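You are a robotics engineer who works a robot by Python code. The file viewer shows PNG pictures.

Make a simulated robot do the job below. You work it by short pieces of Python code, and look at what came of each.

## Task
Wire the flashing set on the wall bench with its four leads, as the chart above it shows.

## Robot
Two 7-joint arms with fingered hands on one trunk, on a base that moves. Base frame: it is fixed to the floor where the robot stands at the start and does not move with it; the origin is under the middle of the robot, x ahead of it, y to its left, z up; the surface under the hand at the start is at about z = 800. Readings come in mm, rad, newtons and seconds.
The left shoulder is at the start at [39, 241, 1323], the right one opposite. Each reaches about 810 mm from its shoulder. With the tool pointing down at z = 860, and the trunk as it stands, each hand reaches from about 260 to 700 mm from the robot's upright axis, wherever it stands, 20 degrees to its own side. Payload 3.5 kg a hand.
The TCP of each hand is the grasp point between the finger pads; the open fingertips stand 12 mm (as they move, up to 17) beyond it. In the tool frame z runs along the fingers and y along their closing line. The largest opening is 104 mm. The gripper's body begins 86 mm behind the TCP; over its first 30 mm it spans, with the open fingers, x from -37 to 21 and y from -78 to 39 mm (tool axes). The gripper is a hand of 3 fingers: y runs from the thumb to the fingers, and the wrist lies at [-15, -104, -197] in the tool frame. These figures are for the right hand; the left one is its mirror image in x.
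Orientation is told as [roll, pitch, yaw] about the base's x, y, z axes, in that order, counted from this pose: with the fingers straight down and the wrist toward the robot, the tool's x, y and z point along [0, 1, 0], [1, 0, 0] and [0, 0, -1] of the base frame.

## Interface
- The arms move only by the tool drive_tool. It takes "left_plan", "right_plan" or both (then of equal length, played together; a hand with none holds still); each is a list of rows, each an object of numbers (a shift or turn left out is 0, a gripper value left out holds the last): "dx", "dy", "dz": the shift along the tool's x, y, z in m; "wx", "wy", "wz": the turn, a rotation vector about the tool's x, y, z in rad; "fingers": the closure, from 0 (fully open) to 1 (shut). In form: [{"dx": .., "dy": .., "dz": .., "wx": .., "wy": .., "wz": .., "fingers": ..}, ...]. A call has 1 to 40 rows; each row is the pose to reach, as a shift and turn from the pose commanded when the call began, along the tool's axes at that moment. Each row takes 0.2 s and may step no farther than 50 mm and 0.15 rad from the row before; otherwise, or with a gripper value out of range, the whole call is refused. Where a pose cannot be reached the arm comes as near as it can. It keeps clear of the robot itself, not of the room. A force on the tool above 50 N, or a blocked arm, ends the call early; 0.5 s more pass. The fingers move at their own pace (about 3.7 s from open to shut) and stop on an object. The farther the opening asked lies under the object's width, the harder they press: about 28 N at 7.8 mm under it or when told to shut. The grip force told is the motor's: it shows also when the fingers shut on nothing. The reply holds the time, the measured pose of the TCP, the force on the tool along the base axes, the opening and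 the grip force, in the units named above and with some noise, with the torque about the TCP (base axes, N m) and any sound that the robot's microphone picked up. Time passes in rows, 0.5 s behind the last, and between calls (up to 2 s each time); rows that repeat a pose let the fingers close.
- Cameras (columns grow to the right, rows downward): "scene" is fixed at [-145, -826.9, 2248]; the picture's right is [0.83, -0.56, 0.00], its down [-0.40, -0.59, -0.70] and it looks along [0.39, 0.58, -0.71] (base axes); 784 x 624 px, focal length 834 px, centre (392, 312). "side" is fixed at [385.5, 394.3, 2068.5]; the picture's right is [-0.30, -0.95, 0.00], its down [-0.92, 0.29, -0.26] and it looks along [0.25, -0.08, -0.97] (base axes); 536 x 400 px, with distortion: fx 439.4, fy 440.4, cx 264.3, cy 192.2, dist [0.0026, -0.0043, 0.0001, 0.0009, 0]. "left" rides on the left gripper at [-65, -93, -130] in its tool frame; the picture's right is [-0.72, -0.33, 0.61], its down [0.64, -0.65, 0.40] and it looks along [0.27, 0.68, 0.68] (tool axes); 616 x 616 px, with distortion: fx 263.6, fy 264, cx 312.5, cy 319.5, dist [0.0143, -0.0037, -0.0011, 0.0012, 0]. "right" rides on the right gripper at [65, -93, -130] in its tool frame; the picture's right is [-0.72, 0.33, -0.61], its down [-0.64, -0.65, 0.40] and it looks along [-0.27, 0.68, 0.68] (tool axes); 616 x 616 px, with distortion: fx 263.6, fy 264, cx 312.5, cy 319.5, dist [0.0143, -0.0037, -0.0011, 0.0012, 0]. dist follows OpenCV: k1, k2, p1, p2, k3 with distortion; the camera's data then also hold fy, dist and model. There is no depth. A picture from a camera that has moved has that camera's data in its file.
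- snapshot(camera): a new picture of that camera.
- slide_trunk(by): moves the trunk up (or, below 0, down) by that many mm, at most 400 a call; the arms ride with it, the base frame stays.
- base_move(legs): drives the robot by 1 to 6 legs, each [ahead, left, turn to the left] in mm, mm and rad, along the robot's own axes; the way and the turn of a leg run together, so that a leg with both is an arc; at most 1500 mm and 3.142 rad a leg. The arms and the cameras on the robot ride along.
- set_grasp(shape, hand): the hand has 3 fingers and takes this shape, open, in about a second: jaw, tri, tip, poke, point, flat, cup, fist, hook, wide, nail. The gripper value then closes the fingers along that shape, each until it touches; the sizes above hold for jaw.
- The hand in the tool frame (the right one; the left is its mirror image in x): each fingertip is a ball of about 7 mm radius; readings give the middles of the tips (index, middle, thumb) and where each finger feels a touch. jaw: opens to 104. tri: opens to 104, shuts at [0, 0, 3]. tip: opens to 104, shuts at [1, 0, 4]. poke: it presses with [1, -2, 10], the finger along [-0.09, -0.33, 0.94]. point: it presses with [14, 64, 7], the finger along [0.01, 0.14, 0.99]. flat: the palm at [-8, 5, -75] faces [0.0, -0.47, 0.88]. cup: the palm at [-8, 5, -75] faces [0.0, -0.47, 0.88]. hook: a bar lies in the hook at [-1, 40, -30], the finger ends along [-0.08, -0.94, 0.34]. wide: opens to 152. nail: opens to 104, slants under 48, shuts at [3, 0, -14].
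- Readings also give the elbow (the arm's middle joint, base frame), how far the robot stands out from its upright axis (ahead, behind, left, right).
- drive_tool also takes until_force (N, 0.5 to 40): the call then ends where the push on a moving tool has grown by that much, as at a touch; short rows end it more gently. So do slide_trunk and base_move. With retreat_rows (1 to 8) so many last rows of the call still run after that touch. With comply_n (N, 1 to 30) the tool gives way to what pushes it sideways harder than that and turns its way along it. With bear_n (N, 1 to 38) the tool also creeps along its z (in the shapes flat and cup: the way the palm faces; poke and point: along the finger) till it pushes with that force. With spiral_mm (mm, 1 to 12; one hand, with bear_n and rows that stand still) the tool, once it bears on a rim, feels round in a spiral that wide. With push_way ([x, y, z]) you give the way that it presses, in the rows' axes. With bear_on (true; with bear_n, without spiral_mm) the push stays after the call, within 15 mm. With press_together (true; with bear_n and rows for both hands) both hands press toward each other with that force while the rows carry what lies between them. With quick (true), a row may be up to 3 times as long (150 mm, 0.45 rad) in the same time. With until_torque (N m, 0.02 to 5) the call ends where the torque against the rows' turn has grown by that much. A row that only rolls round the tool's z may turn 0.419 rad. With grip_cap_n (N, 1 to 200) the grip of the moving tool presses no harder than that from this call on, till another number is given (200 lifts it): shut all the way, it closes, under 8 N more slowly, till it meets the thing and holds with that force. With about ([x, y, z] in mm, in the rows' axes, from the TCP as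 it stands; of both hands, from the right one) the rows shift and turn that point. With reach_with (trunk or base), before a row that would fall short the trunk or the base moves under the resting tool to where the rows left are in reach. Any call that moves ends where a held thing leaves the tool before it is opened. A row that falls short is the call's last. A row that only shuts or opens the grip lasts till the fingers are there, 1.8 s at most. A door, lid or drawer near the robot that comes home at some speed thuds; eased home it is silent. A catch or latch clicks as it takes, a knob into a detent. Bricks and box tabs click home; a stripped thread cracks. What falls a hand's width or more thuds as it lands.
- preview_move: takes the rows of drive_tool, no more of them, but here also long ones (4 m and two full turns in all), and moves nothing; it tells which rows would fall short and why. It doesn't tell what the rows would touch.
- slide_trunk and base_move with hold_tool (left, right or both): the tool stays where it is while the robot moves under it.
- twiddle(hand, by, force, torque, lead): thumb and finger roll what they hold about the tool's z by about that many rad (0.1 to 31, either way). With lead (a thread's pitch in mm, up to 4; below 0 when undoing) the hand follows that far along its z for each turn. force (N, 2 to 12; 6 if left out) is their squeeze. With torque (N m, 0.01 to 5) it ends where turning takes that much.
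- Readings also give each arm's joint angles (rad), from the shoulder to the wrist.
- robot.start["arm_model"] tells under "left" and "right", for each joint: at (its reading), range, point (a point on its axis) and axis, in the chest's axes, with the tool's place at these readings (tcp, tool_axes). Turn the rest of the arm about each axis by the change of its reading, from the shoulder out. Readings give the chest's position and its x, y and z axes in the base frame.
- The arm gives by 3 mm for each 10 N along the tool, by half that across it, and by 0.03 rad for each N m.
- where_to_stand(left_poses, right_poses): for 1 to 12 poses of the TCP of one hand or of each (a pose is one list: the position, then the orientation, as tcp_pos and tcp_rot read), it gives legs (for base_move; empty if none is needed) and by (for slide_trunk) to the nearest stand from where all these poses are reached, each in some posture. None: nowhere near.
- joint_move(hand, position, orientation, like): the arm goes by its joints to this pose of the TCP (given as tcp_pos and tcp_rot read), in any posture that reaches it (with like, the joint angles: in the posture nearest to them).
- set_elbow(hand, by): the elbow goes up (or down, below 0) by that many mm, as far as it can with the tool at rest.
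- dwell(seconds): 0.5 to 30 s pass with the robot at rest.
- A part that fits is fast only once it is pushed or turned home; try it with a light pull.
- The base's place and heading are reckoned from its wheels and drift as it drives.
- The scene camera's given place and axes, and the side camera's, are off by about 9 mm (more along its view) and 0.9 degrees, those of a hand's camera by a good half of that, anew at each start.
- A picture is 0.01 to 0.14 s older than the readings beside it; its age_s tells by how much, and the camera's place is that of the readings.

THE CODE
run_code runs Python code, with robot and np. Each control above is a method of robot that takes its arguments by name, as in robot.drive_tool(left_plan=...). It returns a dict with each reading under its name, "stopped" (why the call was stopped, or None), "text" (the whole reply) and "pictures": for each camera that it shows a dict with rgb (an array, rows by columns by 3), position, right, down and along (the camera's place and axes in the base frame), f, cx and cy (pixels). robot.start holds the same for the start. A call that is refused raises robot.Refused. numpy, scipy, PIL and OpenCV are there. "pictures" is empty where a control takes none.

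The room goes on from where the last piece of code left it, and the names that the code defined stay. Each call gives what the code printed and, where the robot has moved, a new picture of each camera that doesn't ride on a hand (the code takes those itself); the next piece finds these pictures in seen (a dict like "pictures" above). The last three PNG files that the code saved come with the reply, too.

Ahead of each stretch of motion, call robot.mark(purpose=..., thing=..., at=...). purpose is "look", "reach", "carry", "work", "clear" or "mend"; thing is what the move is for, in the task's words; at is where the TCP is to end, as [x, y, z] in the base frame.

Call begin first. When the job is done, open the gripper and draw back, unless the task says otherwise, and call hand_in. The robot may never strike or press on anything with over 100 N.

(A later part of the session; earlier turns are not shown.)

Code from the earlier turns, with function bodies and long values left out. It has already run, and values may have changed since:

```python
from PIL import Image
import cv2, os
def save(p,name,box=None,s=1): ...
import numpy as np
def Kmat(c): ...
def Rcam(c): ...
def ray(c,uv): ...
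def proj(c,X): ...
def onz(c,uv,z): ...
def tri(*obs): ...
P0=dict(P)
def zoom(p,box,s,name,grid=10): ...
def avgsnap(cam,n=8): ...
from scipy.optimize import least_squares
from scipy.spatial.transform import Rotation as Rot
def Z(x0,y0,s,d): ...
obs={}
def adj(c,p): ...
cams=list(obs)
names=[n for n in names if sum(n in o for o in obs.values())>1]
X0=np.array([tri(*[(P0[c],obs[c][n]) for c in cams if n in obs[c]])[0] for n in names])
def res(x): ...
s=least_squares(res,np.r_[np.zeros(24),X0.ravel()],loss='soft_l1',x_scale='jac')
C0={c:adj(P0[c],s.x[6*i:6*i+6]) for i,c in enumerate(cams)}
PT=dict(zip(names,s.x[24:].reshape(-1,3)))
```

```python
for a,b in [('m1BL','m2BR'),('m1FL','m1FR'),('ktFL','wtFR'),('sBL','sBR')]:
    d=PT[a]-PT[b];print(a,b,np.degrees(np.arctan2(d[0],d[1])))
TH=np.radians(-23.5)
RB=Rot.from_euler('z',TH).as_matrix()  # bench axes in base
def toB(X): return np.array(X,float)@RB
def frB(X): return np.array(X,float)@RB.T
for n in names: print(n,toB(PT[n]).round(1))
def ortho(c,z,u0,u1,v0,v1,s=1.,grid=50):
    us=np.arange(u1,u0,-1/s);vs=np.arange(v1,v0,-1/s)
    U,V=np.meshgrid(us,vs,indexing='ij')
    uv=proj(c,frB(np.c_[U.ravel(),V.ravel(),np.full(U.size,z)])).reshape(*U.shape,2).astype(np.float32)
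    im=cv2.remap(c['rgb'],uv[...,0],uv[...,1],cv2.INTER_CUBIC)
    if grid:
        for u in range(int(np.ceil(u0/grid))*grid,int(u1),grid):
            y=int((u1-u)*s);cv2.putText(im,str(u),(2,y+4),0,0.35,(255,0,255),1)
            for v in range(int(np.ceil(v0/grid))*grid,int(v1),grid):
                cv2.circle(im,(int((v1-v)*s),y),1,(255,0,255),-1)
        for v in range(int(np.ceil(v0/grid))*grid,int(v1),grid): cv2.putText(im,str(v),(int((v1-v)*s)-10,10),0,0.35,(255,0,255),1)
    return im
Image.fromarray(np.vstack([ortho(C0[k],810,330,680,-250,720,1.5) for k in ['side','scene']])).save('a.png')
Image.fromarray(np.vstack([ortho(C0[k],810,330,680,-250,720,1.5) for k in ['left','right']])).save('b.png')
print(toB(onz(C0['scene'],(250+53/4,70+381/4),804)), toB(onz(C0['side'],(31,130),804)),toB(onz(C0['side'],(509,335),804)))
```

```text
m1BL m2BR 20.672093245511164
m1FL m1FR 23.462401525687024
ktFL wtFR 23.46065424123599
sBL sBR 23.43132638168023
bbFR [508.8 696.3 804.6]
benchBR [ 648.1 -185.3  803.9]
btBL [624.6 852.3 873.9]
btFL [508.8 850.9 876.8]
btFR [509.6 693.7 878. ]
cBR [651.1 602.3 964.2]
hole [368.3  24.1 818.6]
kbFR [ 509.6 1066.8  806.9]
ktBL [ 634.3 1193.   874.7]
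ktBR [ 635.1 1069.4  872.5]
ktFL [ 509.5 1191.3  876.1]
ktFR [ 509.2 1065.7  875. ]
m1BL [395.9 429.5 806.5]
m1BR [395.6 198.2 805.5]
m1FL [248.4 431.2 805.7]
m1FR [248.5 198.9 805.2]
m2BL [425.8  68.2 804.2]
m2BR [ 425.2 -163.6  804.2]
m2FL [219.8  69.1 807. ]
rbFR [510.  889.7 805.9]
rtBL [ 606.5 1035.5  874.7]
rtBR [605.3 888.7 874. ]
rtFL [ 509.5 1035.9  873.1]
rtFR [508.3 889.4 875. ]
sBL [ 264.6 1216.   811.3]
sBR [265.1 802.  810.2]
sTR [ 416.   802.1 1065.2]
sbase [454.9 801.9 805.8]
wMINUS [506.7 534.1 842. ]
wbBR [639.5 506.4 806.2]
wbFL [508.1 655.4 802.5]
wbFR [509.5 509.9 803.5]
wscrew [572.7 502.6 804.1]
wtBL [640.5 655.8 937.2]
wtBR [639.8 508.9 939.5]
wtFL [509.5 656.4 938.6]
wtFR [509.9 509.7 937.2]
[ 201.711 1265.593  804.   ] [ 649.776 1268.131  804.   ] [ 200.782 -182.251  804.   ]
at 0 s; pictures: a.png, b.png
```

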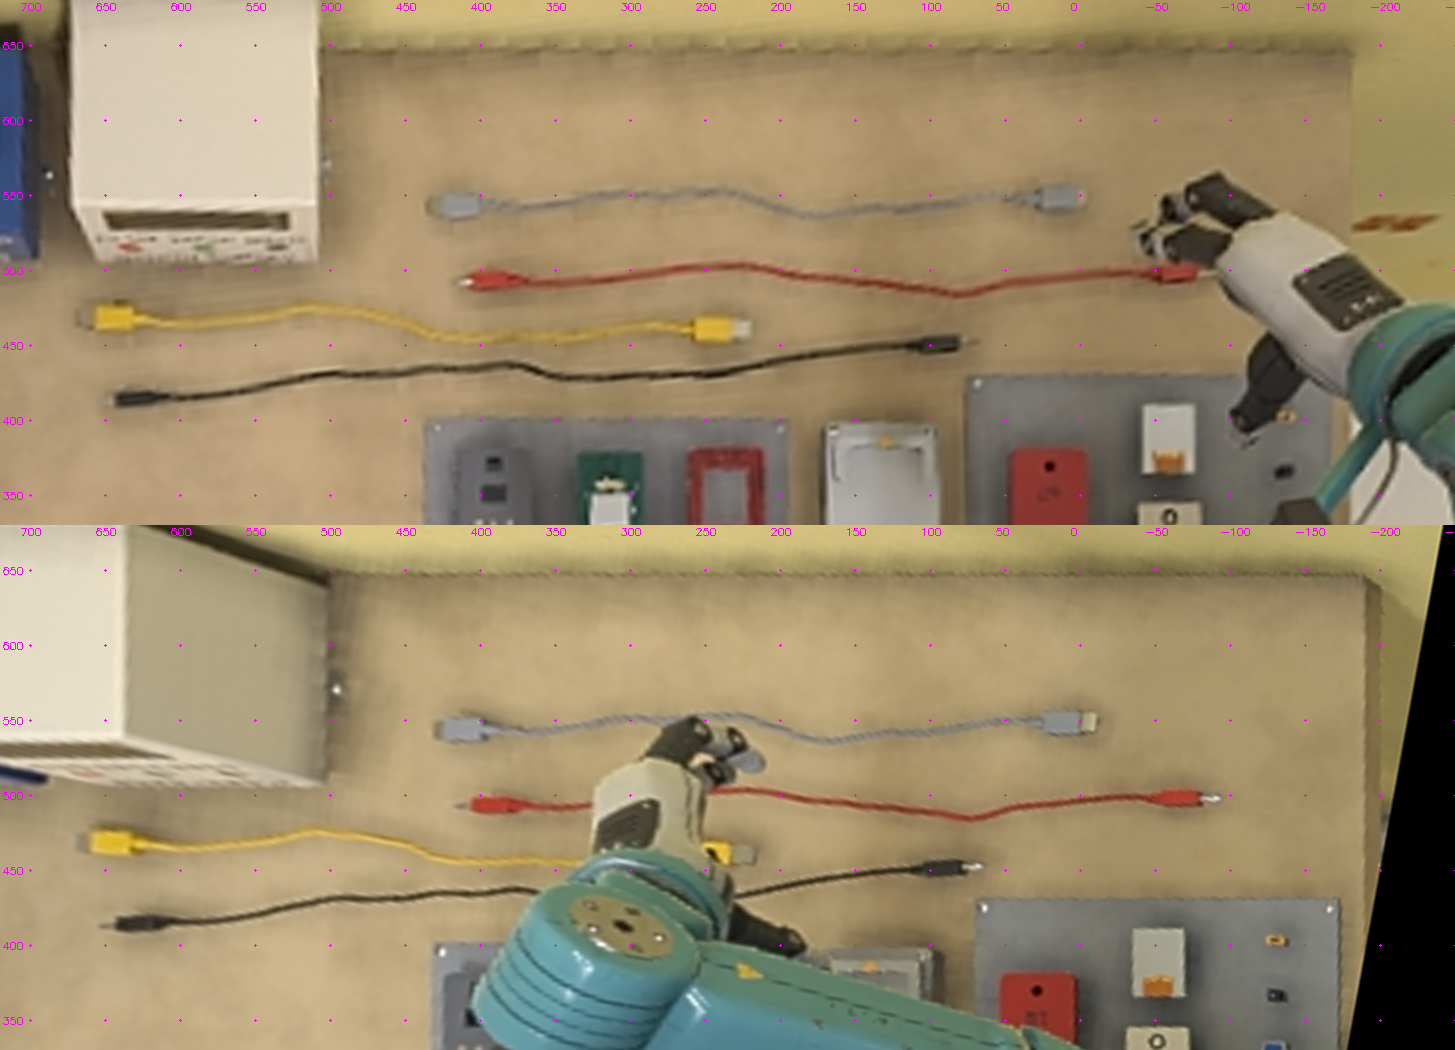

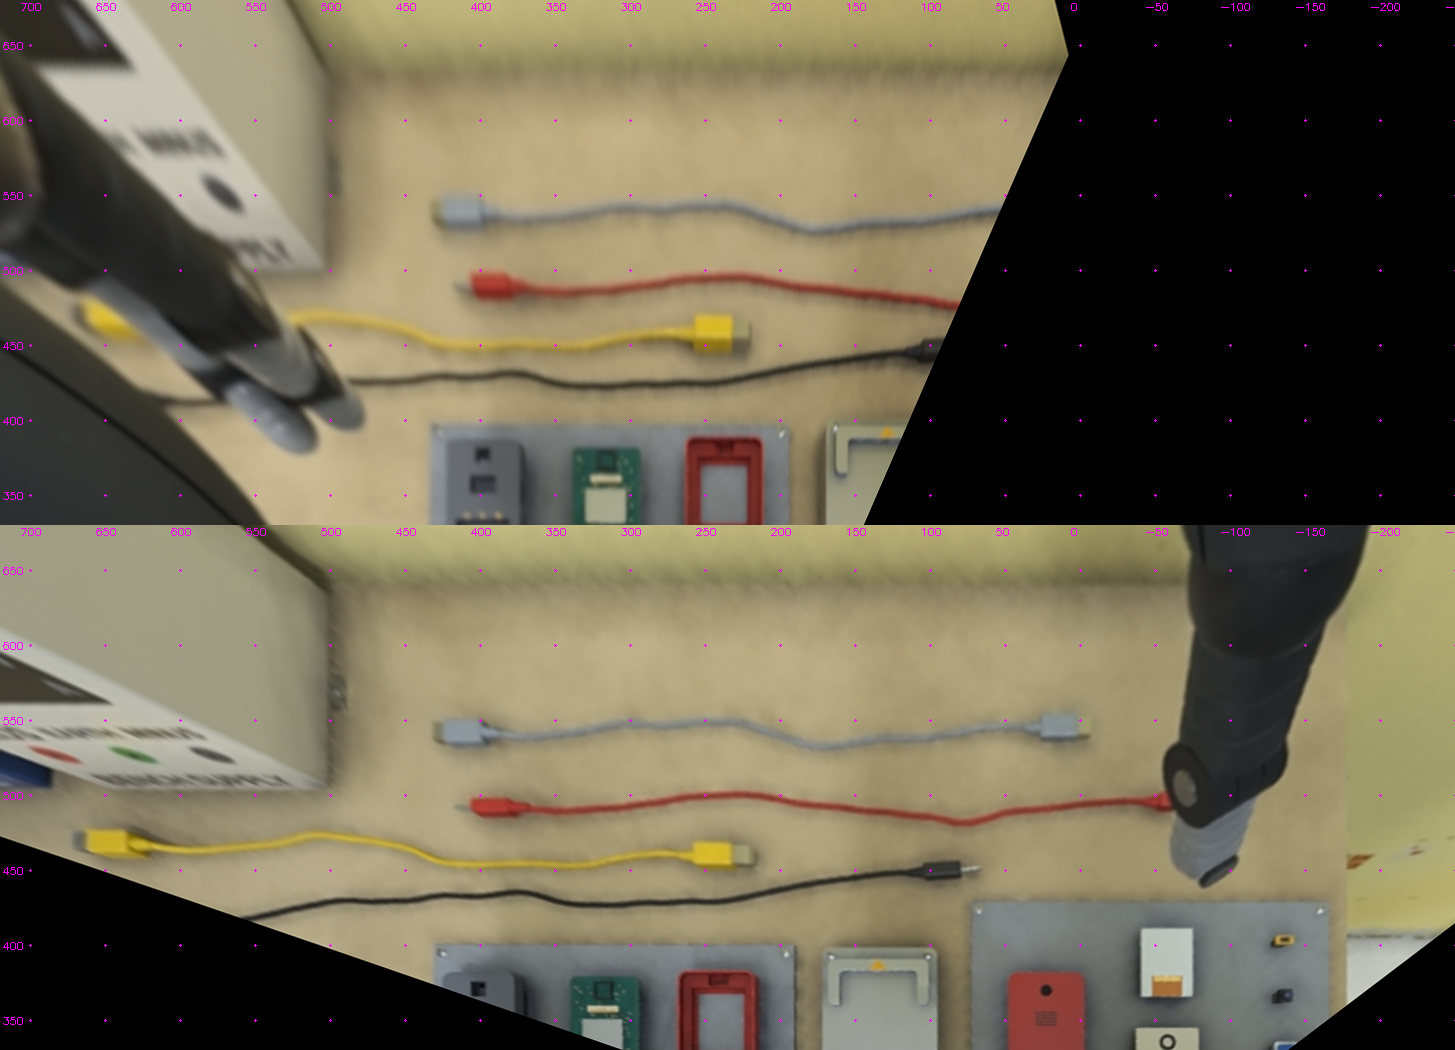

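```python
def face(c,v0,v1,z0=795,z1=890,s=3.,u=509,grid=20,T=None):
    zs=np.arange(z1,z0,-1/s);vs=np.arange(v1,v0,-1/s)
    Zz,V=np.meshgrid(zs,vs,indexing='ij')
    X=np.c_[np.full(V.size,u),V.ravel(),Zz.ravel()]
    uv=proj(c,frB(X) if T is None else T(X)).reshape(*V.shape,2).astype(np.float32)
    im=cv2.remap(c['rgb'],uv[...,0],uv[...,1],cv2.INTER_CUBIC)
    if grid:
        for v in range(int(np.ceil(v0/grid))*grid,int(v1),grid):
            cv2.putText(im,str(v),(int((v1-v)*s)-12,10),0,0.35,(255,0,255),1)
            for z in range(int(np.ceil(z0/grid))*grid,int(z1),grid): cv2.circle(im,(int(round((v1-v)*s)),int(round((z1-z)*s))),1,(255,0,255),-1)
        for z in range(int(np.ceil(z0/grid))*grid,int(z1),grid): cv2.putText(im,str(z),(2,int((z1-z)*s)+4),0,0.35,(255,0,255),1)
    return im
for k in ['side','scene']: C0[k]['rgb']=avgsnap(k,30)['rgb']
def gam(im,g=.6): return (255*(im/255.)**g).astype(np.uint8)
Image.fromarray(np.vstack([gam(face(C0[k],a,a+380,s=4)) for a in (850,490) for k in ['side','scene']])).save('a.png')
zoom(gam(C0['scene']['rgb'],.8),(290,150,400,280),9,'b.png',10)
def onu(c,uv,u,ax=0):
    p=toB(c['position']);d=toB(ray(c,uv));return p+d*(u-p[ax])/d[ax]
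print(onu(C0['scene'],(413,135),650),onu(C0['scene'],(417,10),650),onu(C0['side'],(31,130),650),onu(C0['side'],(4,110),650))
zoom(C0['scene'],(230,0,450,220),5,'c.png',20)
```

```text
[ 650.    1253.716  864.539] [ 650.    1243.05  1255.121] [ 650.    1268.504  803.376] [ 650.    1273.748  942.848]
at 0 s; pictures: a.png, b.png, c.png
```

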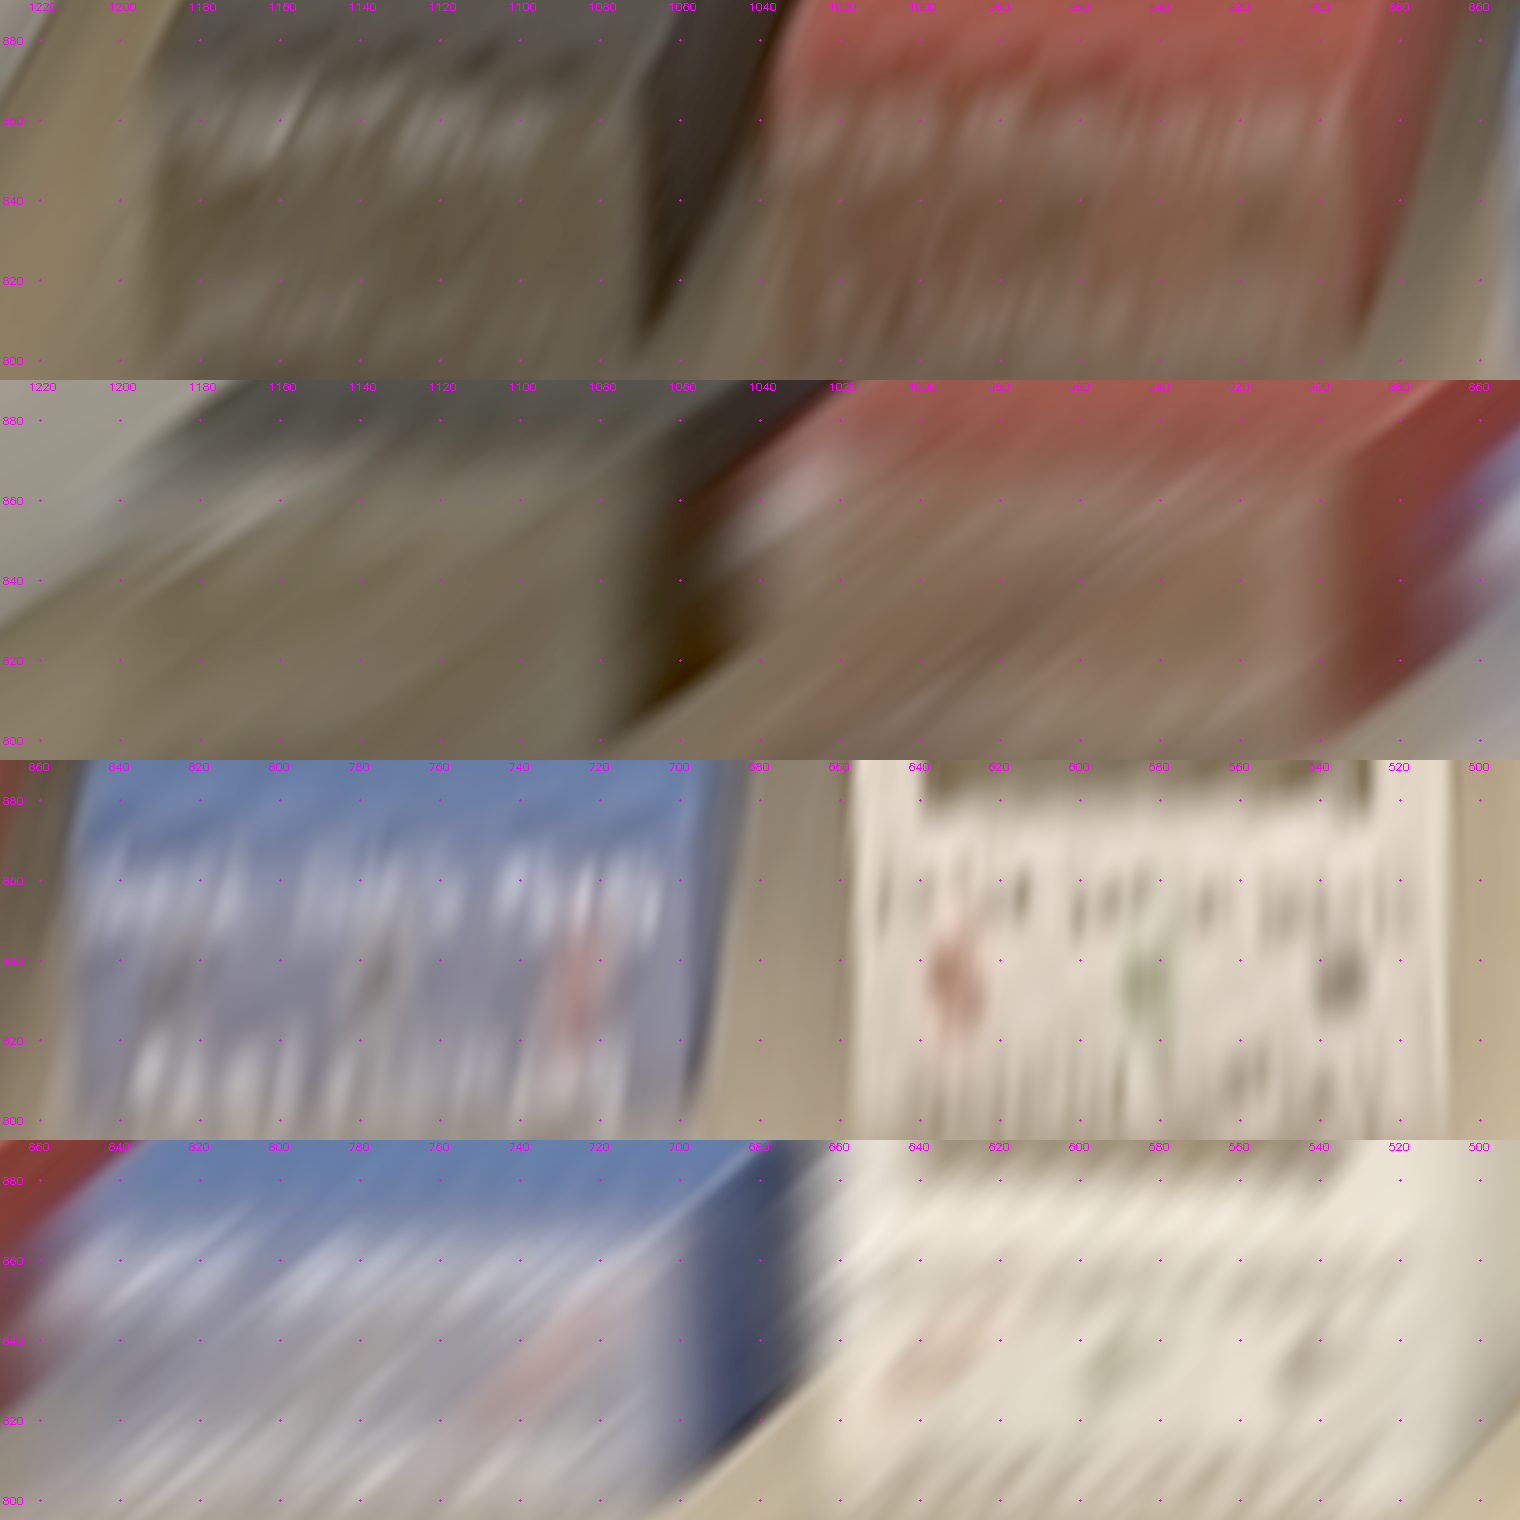

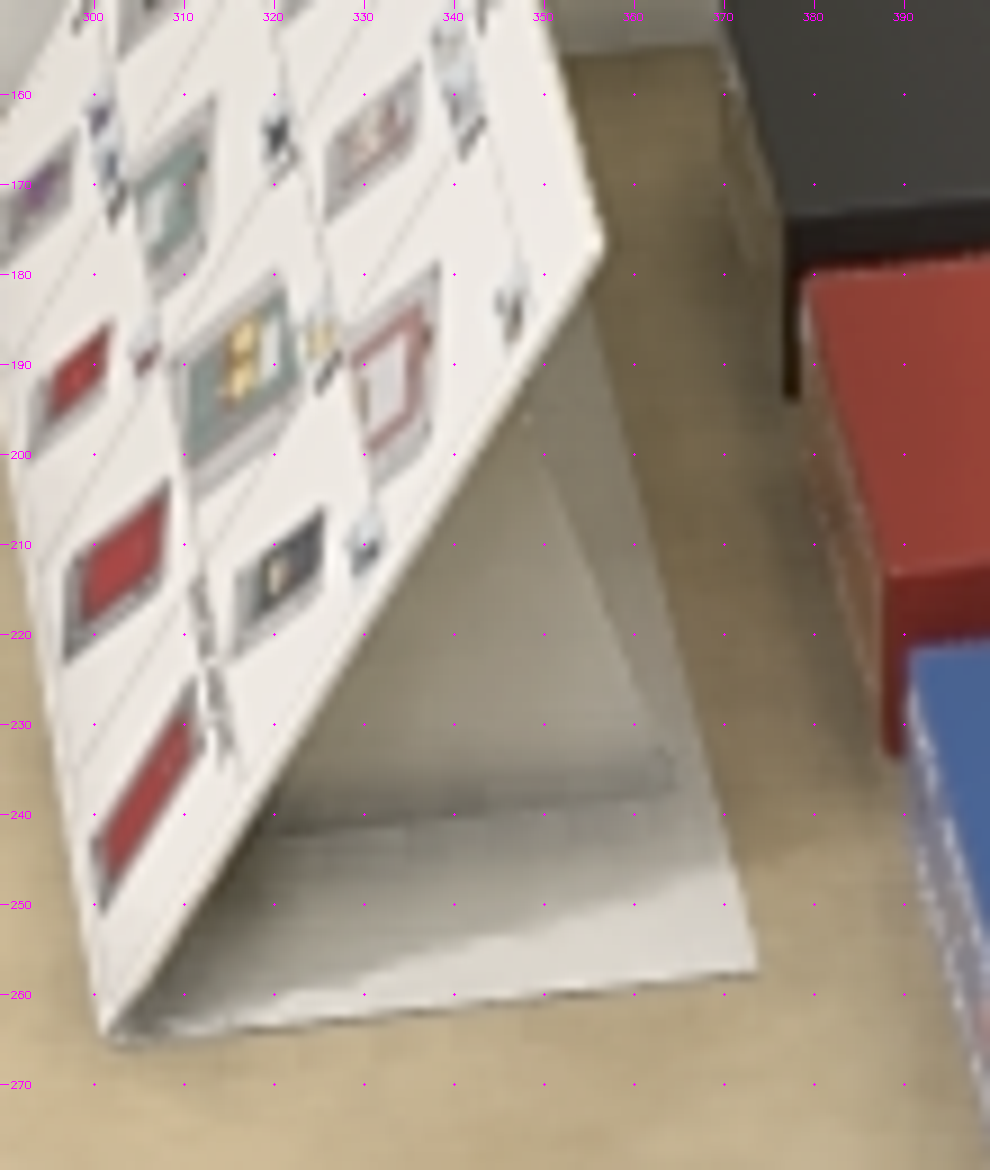

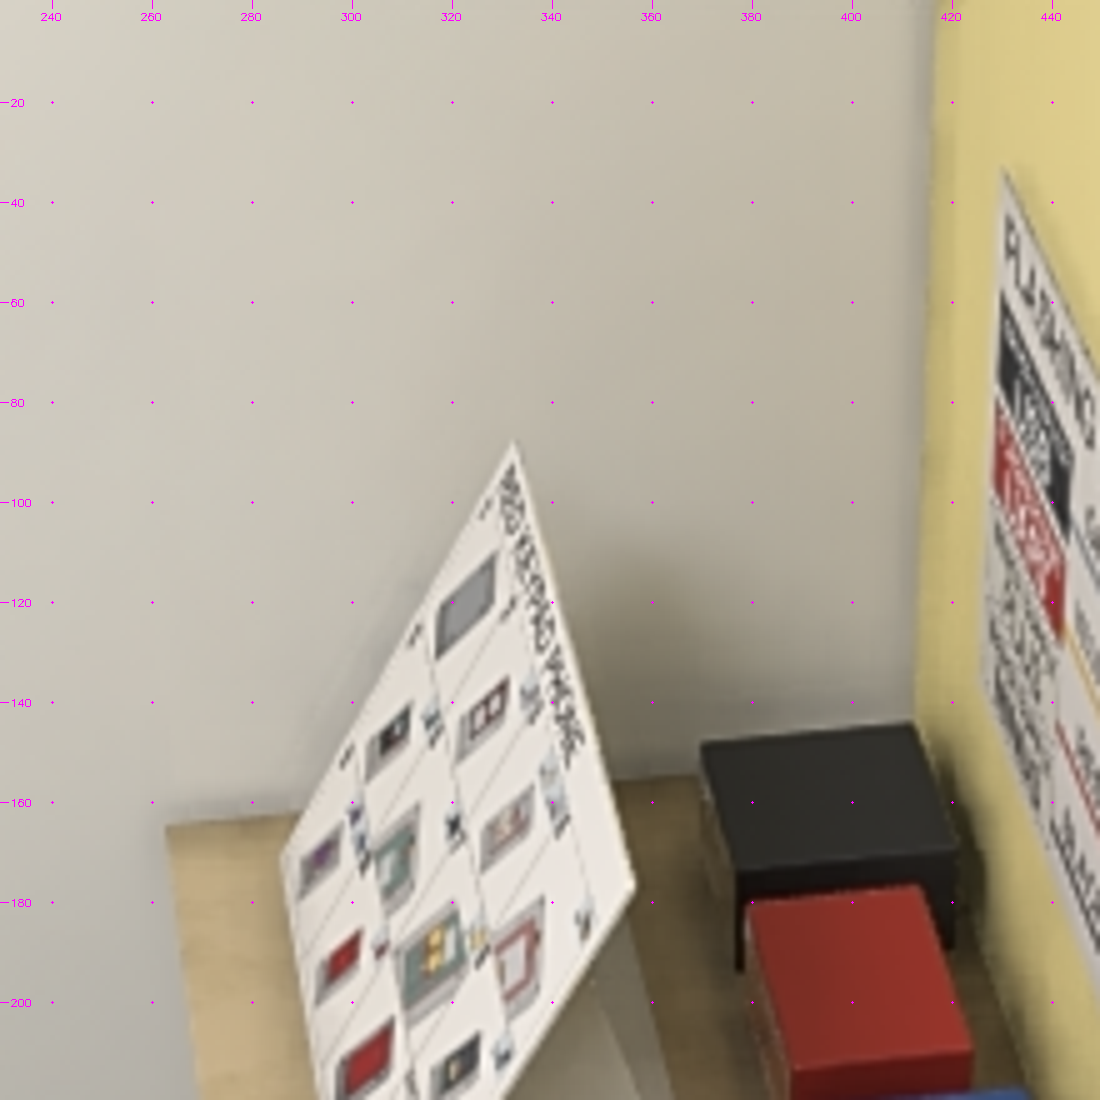

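```python
g=toB(onz(C0['scene'],(364.5,237.5),807));print('gusset foot',g, onu(C0['scene'],(364.3,233),g[1],1),onu(C0['scene'],(349,199),g[1],1),onu(C0['scene'],(332,88),416))
R0=np.array([[0,1,0],[1,0,0],[0,0,-1.]]).T
def rot2R(r): return Rot.from_euler('xyz',r).as_matrix()@R0
def R2rot(R): return Rot.from_matrix(R@R0.T).as_euler('xyz')
def RT(yaw,al=0,roll=0): # degrees, bench frame yaw; al: tool z leans toward tool -x
    return RB@Rot.from_euler('z',yaw,degrees=True).as_matrix()@R0@Rot.from_euler('x',roll,degrees=True).as_matrix()@Rot.from_euler('y',-al,degrees=True).as_matrix()
S=dict(robot.start)
CMD={h:(np.array(S[h+'_tcp_pos'],float),rot2R(S[h+'_tcp_rot'])) for h in ['left','right']}
def meas(h='right'): return np.array(S[h+'_tcp_pos'],float),rot2R(S[h+'_tcp_rot'])
def sync(h='right'): CMD[h]=meas(h)
def upd(r):
    S.update({k:v for k,v in r.items() if k!='pictures'});return r
def rep(h='right'):
    p,R=meas(h)
    print('t',S['time'],'stop',S['stopped'],'| B',toB(p).round(1),'cmd',toB(CMD[h][0]).round(1),'F',toB(S[h+'_contact_force']).round(1),'T',toB(S[h+'_ft_torque']).round(2),'w',S[h+'_width'],'g',S[h+'_gripper_force'])
    print('   q',S[h+'_joint angles'],'elbowB',toB(S[h+'_elbow']).round(0),'tips',S[h+'_fingertips'],'chest z',S['chest position'][2])
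    known=('time','left_','right_tcp','right_contact_force:','right_ft','right_width','right_gripper','right_shape','right_fingertips','right_joint','right_elbow','trunk','robot x','stands','chest')
    for l in S['text'].split('\n'):
        if not l.startswith(known): print('   >',l)
def mkrows(poses,h='right',fing=None):
    p0,Ra=CMD[h];rows=[]
    for i,(p,R) in enumerate(poses):
        d=Ra.T@(p-p0)/1000;w=Rot.from_matrix(Ra.T@R).as_rotvec()
        r=dict(zip(['dx','dy','dz','wx','wy','wz'],map(float,np.r_[d,w])))
        f=fing[i] if isinstance(fing,(list,np.ndarray)) else fing
        if f is not None: r['fingers']=float(f)
        rows.append(r)
    return rows
from scipy.interpolate import PchipInterpolator
def path(wps,h='right',step=30,astep=0.1,nmin=2):
    # smooth path through (pos_base,R) waypoints, eased at both ends
    p0,Ra=CMD[h]
    Ps=[p0]+[np.array(w[0],float) for w in wps];Rs=[Ra]+[w[1] for w in wps]
    W=[Rot.from_matrix(Ra.T@R).as_rotvec() for R in Rs]
    d=[max(np.linalg.norm(Ps[i+1]-Ps[i])/step,Rot.from_matrix(Rs[i].T@Rs[i+1]).magnitude()/astep,1e-3) for i in range(len(wps))]
    t=np.r_[0,np.cumsum(d)];f=PchipInterpolator(t,np.c_[Ps,W])
    n=min(40,max(nmin,int(np.ceil(t[-1]))+2))
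    v=np.minimum(1,np.minimum(np.arange(1,n+1),np.arange(n,0,-1))/3.);tt=np.cumsum(v)/v.sum()*t[-1]
    return [(x[:3],Ra@Rot.from_rotvec(x[3:]).as_matrix()) for x in f(tt)]
def run(poses,h='right',fing=None,**kw):
    r=upd(robot.drive_tool(**{h+'_plan':mkrows(poses,h,fing)},**kw))
    CMD[h]=poses[-1]
    if r['stopped'] or 'bear_n' in kw or 'comply_n' in kw: sync(h)
    rep(h);return r
def go(wps,h='right',fing=None,step=30,astep=.1,nmin=2,**kw):
    return run(path([(frB(p),R) for p,R in wps],h,step,astep,nmin),h,fing,**kw)
def prev(wps,h='right',step=30,astep=.1):
    r=robot.preview_move(**{h+'_plan':mkrows(path([(frB(p),R) for p,R in wps],h,step,astep),h)});print(r['text']);return r
def W2F(w): return 1-w/104.
AM=robot.start['arm_model']
def fk(q,h='right'):
    m=AM[h];R=np.eye(3);t=np.zeros(3);pts=[];axs=[]
    for i in range(7):
        p=np.array(m['point'][i]);a=np.array(m['axis'][i]);a=a/np.linalg.norm(a)
        pts.append(R@p+t);axs.append(R@a)
        Ri=Rot.from_rotvec(a*(q[i]-m['at'][i])).as_matrix()
        t=R@(p-Ri@p)+t;R=R@Ri
    return R@np.array(m['tcp'])+t,R@np.array(m['tool_axes']).T,np.array(pts),np.array(axs)
r=prev([((548,15,870),RT(0,8))]);print({k:v for k,v in r.items() if k!='text'})
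p,R,pts,axs=fk(S['right_joint angles']);print(p,pts,np.linalg.norm(pts[3]-pts[1]),np.linalg.norm(pts[5]-pts[3]),R.T@(pts[5]-p),R.T@axs[6])
```

```text
gusset foot [443.378 882.298 807.   ] [443.152 882.298 822.624] [405.948 882.298 940.652] [ 416.    1249.167 1046.74 ]
every row is in reach
right fingertips at the last pose, as now bent (base frame): [[563.0, -223.0, 867.0], [557.0, -239.0, 868.0], [454.0, -182.0, 869.0]]
{'stopped': None, 'every row is in reach': '', 'right fingertips at the last pose, as now bent (base frame)': [[563.0, -223.0, 867.0], [557.0, -239.0, 868.0], [454.0, -182.0, 869.0]], 'pictures': {}}
[ 382.238 -132.196 -251.164] [[  20.    -173.5      0.   ]
 [  20.    -240.5      0.   ]
 [  48.102 -252.155  -85.206]
 [ 138.407 -266.456 -277.71 ]
 [ 196.079 -223.9   -217.552]
 [ 267.504 -147.616  -59.662]
 [ 302.936 -147.46  -101.835]] 303.0133009279741 279.8822078246936 [ -15.127 -104.469 -197.301] [-0.     0.602  0.799]
at 0 s; pictures: scene, side
```

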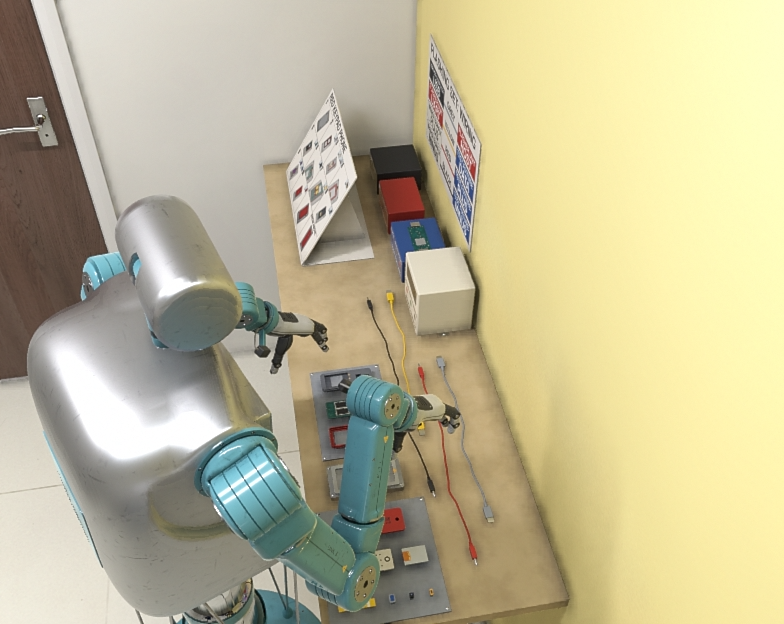

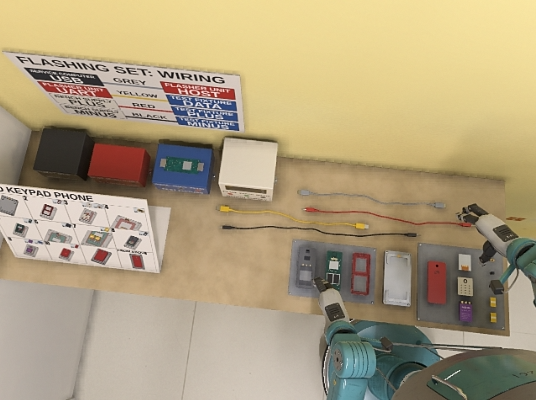

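```python
LOG=[]
def shot(n=8,h='right'):
    p=avgsnap(h,n);p['tcp']=meas(h);p['tips']=np.array(S[h+'_fingertips']);p['base']=list(S['robot x, y, heading']);p['q']=list(S[h+'_joint angles']);LOG.append(p);return p
s0=shot()
robot.mark(purpose='reach',thing='grey lead, first plug',at=frB((548,17,812)).round().tolist())
upd(robot.set_grasp(shape='tip',hand='right'));rep()
go([((520,18,935),RT(5,7)),((548,15,865),RT(0,8))],fing=W2F(34),step=22)
s1=shot()
save(s1,'a.png',None,2)
```

```text
t 0.9 stop None | B [ 408.5   33.6 1052.5] cmd [ 408.5   33.6 1052.5] F [-0.5 -0.1 -0.2] T [0.02 0.01 0.02] w 103.2 g 0.3
   q [0.318, 0.129, -0.468, 2.375, -0.066, -1.977, 0.454] elbowB [ 235. -187. 1040.] tips [[0.9, 58.2, 3.5], [-9.4, -4.7, -42.2], [0.0, -59.3, 1.8]] chest z 1323.9
t 4.0 stop None | B [547.9  14.9 865.2] cmd [548.  15. 865.] F [0.2 0.1 0. ] T [-0.06  0.02  0.  ] w 34.0 g 0.1
   q [0.44, 0.216, -0.588, 1.48, -0.211, -1.415, 0.923] elbowB [ 276. -196. 1059.] tips [[0.3, 24.2, 4.5], [-8.6, -3.9, -46.8], [-0.6, -24.4, 3.3]] chest z 1323.7
   > right joints allow a turn about the tool's z of: [1.222, -2.094]
at 4 s; pictures: scene, side, a.png
```

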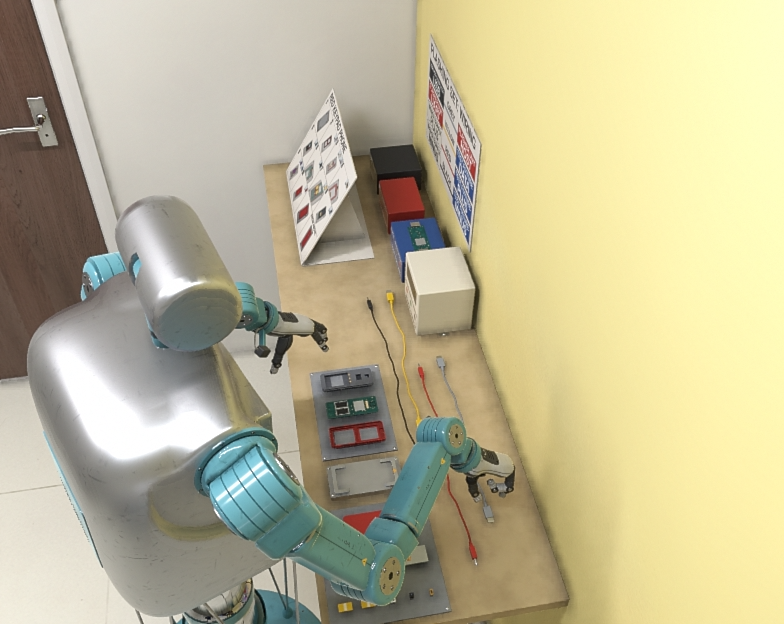

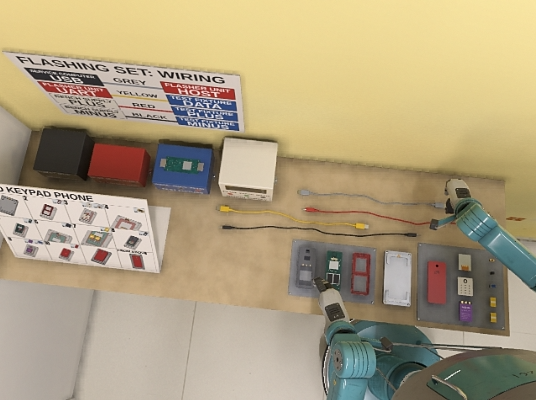

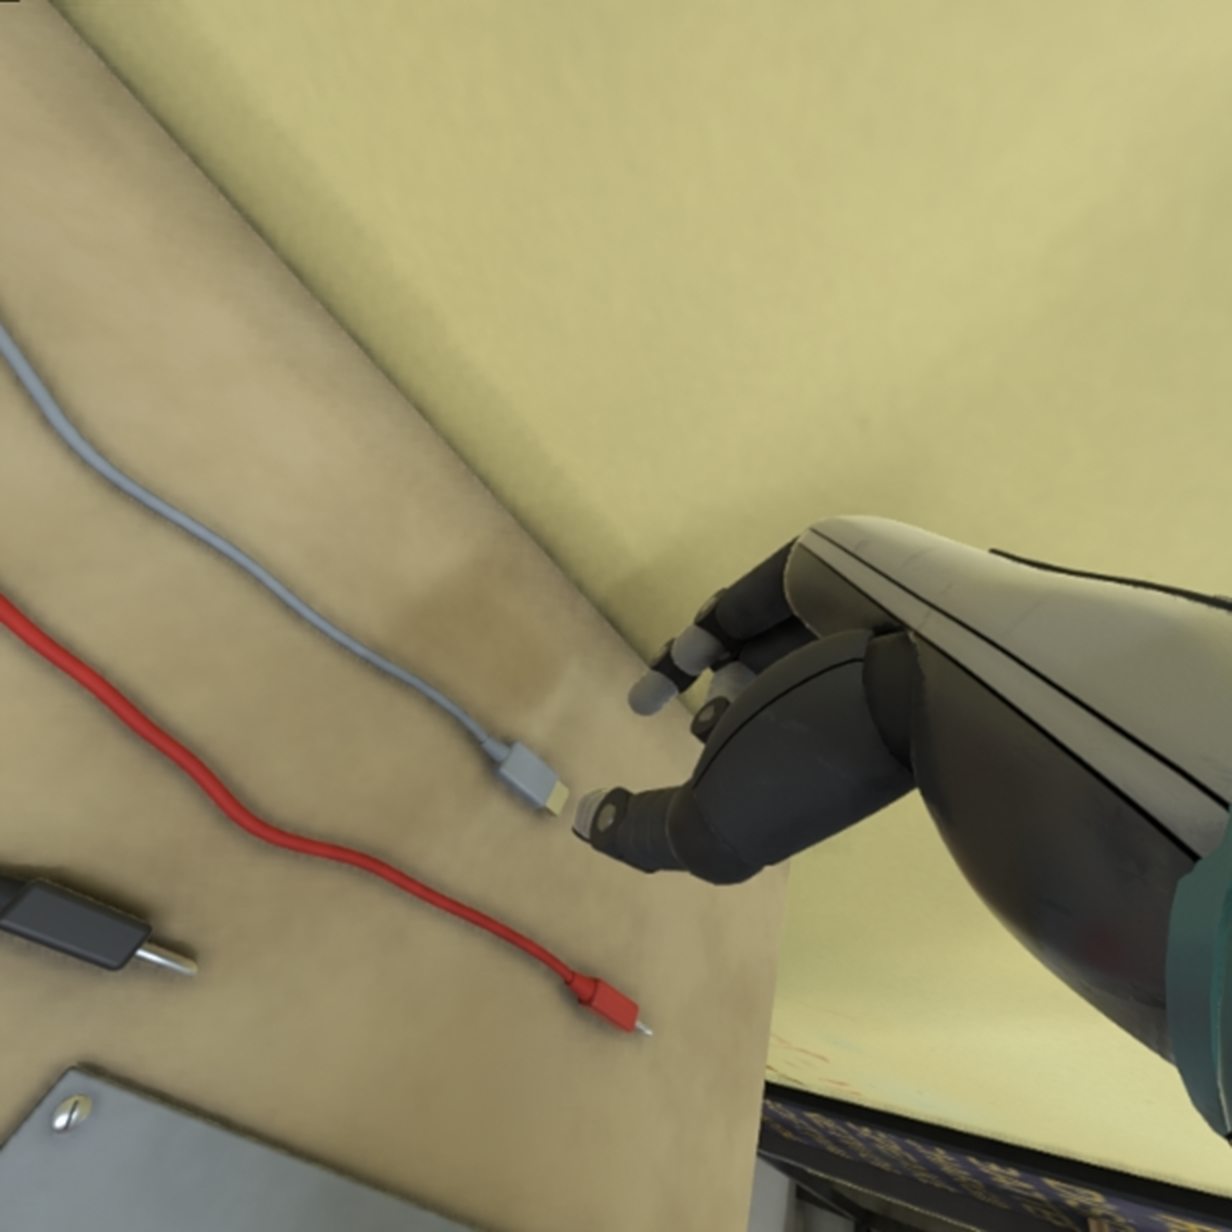

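```python
s1=shot(24)
def overlay(p,box,s,name,segs=(),circ=(),grid=10,g=1.):
    im=zoom(gam(p['rgb'],g),box,s,None,grid).copy()
    f=lambda uv:tuple(int(round(x*16)) for x in ((uv[0]-box[0]+.5)*s-.5,(uv[1]-box[1]+.5)*s-.5))
    for a,b,col in segs: cv2.line(im,f(proj(p,a)),f(proj(p,b)),col,1,cv2.LINE_AA,4)
    for c,r,col in circ:
        v=c-p['position'];d=np.linalg.norm(v);v/=d;a=np.cross(v,[0.3,0.1,1]);a/=np.linalg.norm(a);b=np.cross(v,a)
        pts=[f(proj(p,c+r*(a*np.cos(t)+b*np.sin(t)))) for t in np.linspace(0,6.283,30)]
        cv2.polylines(im,[np.array(pts,np.int32)],True,col,1,cv2.LINE_AA,4)
    if name: Image.fromarray(im).save(name)
    return im
def tipsW(p): return [(p['tcp'][0]+p['tcp'][1]@t,7,(0,255,0)) for t in p['tips']]
overlay(s1,(225,290,385,450),8,'a.png',circ=tipsW(s1),g=.8)
overlay(s1,(0,420,120,590),7,'b.png',g=.7)
sl=shot(8,'left');save(sl,'c.png',None,1.5)
for p in (s0,s1):
    print(p['tcp'][1].T@(p['position']-p['tcp'][0]),Rcam(p)@p['tcp'][1])
```

```text
[  63.693  -92.636 -128.7  ] [[-0.719  0.326 -0.614]
 [-0.641 -0.653  0.404]
 [-0.269  0.684  0.678]]
[  63.867  -93.47  -129.82 ] [[-0.717  0.328 -0.614]
 [-0.643 -0.652  0.402]
 [-0.269  0.683  0.679]]
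at 4 s; pictures: a.png, b.png, c.png
```

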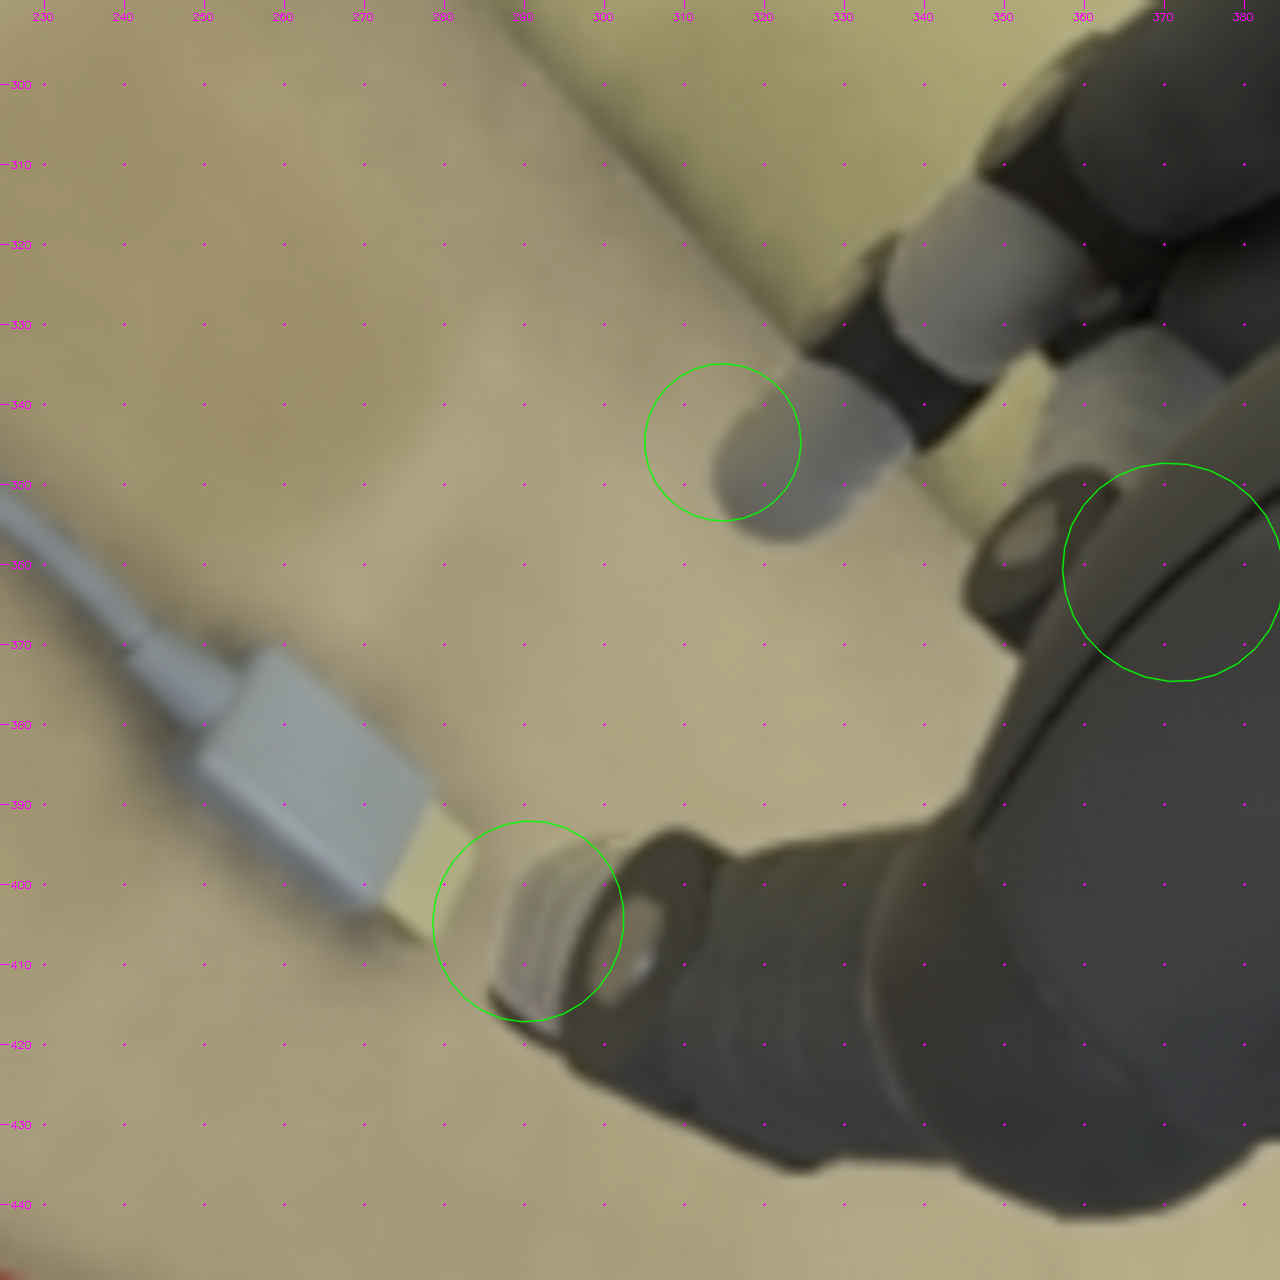

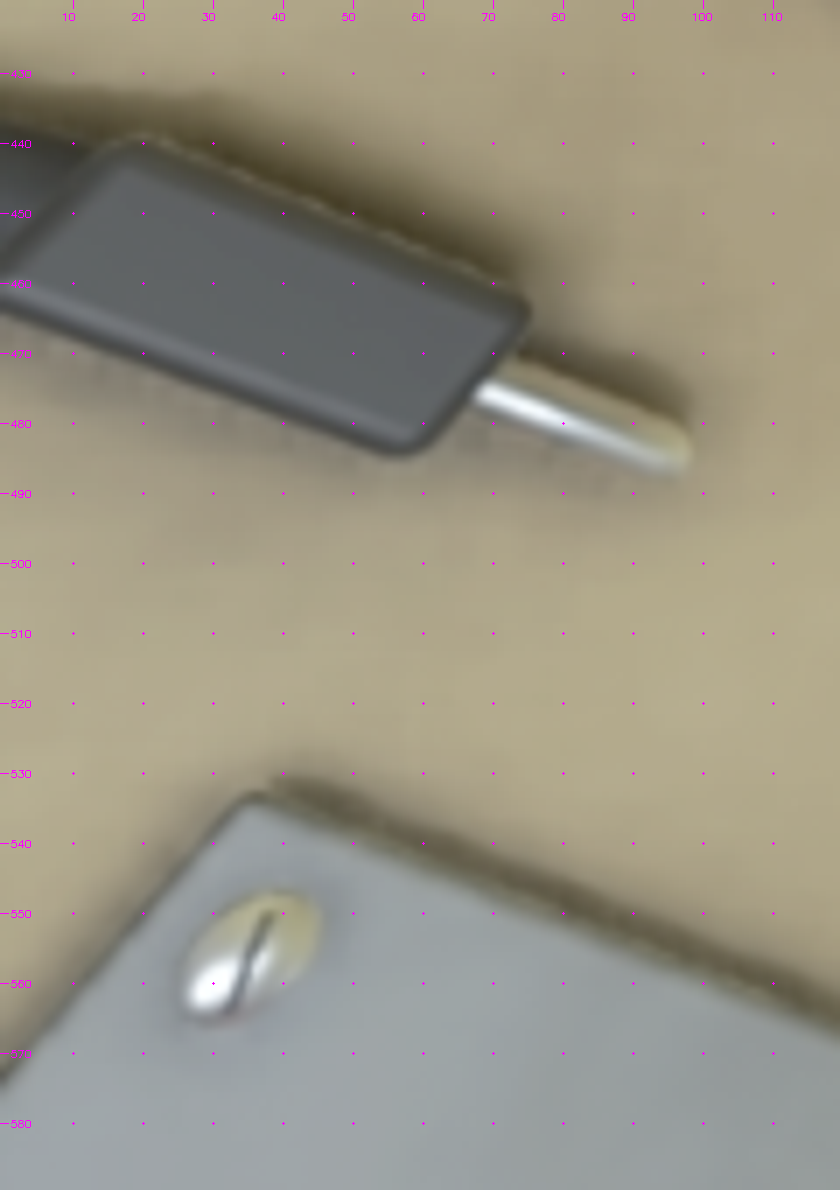

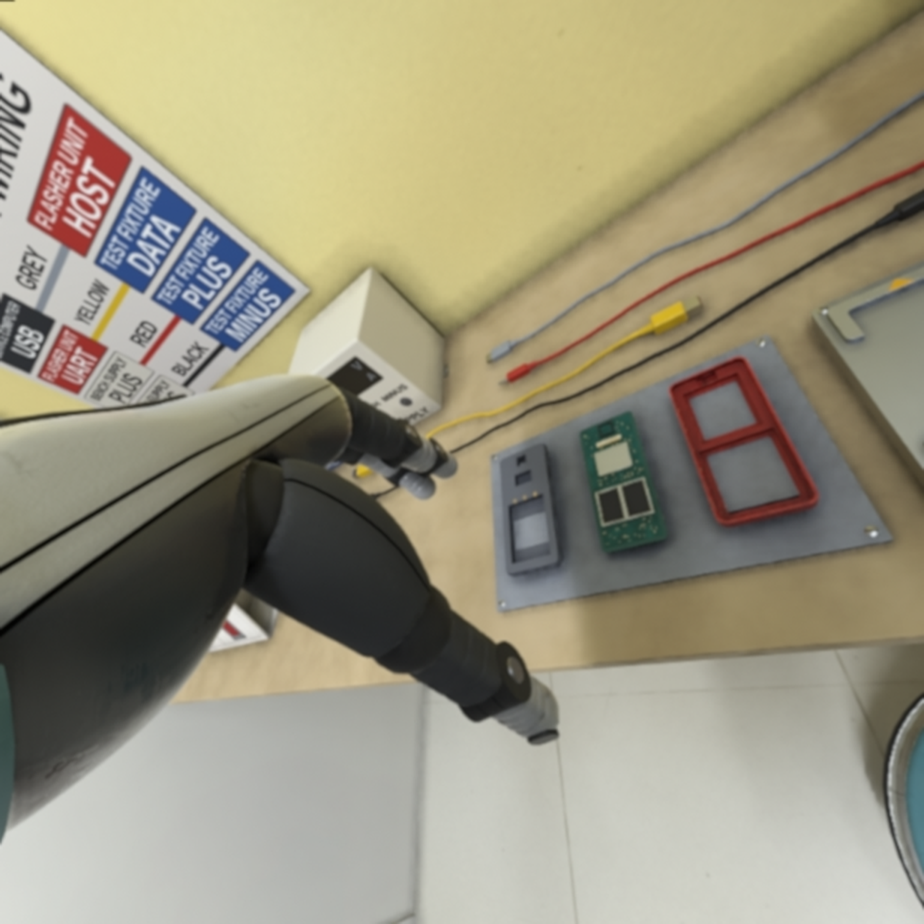

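```python
a=overlay(s0,(310,285,370,345),10,None,circ=tipsW(s0),g=.8)
b=overlay(s0,(245,435,305,495),10,None,circ=tipsW(s0),g=.8)
c=overlay(s0,(255,350,315,410),10,None)
d=overlay(s0,(175,345,235,405),10,None)
Image.fromarray(np.vstack([np.hstack([a,b]),np.hstack([c,d])])).save('a.png')
a=overlay(C0['scene'],(465,490,515,540),12,None)
b=overlay(C0['scene'],(450,530,500,580),12,None)
c=overlay(C0['scene'],(405,465,455,515),12,None)
d=overlay(s1,(280,480,330,530),12,None)
Image.fromarray(np.vstack([np.hstack([a,b]),np.hstack([c,d])])).save('b.png')
```

```text
at 4 s; pictures: a.png, b.png
```

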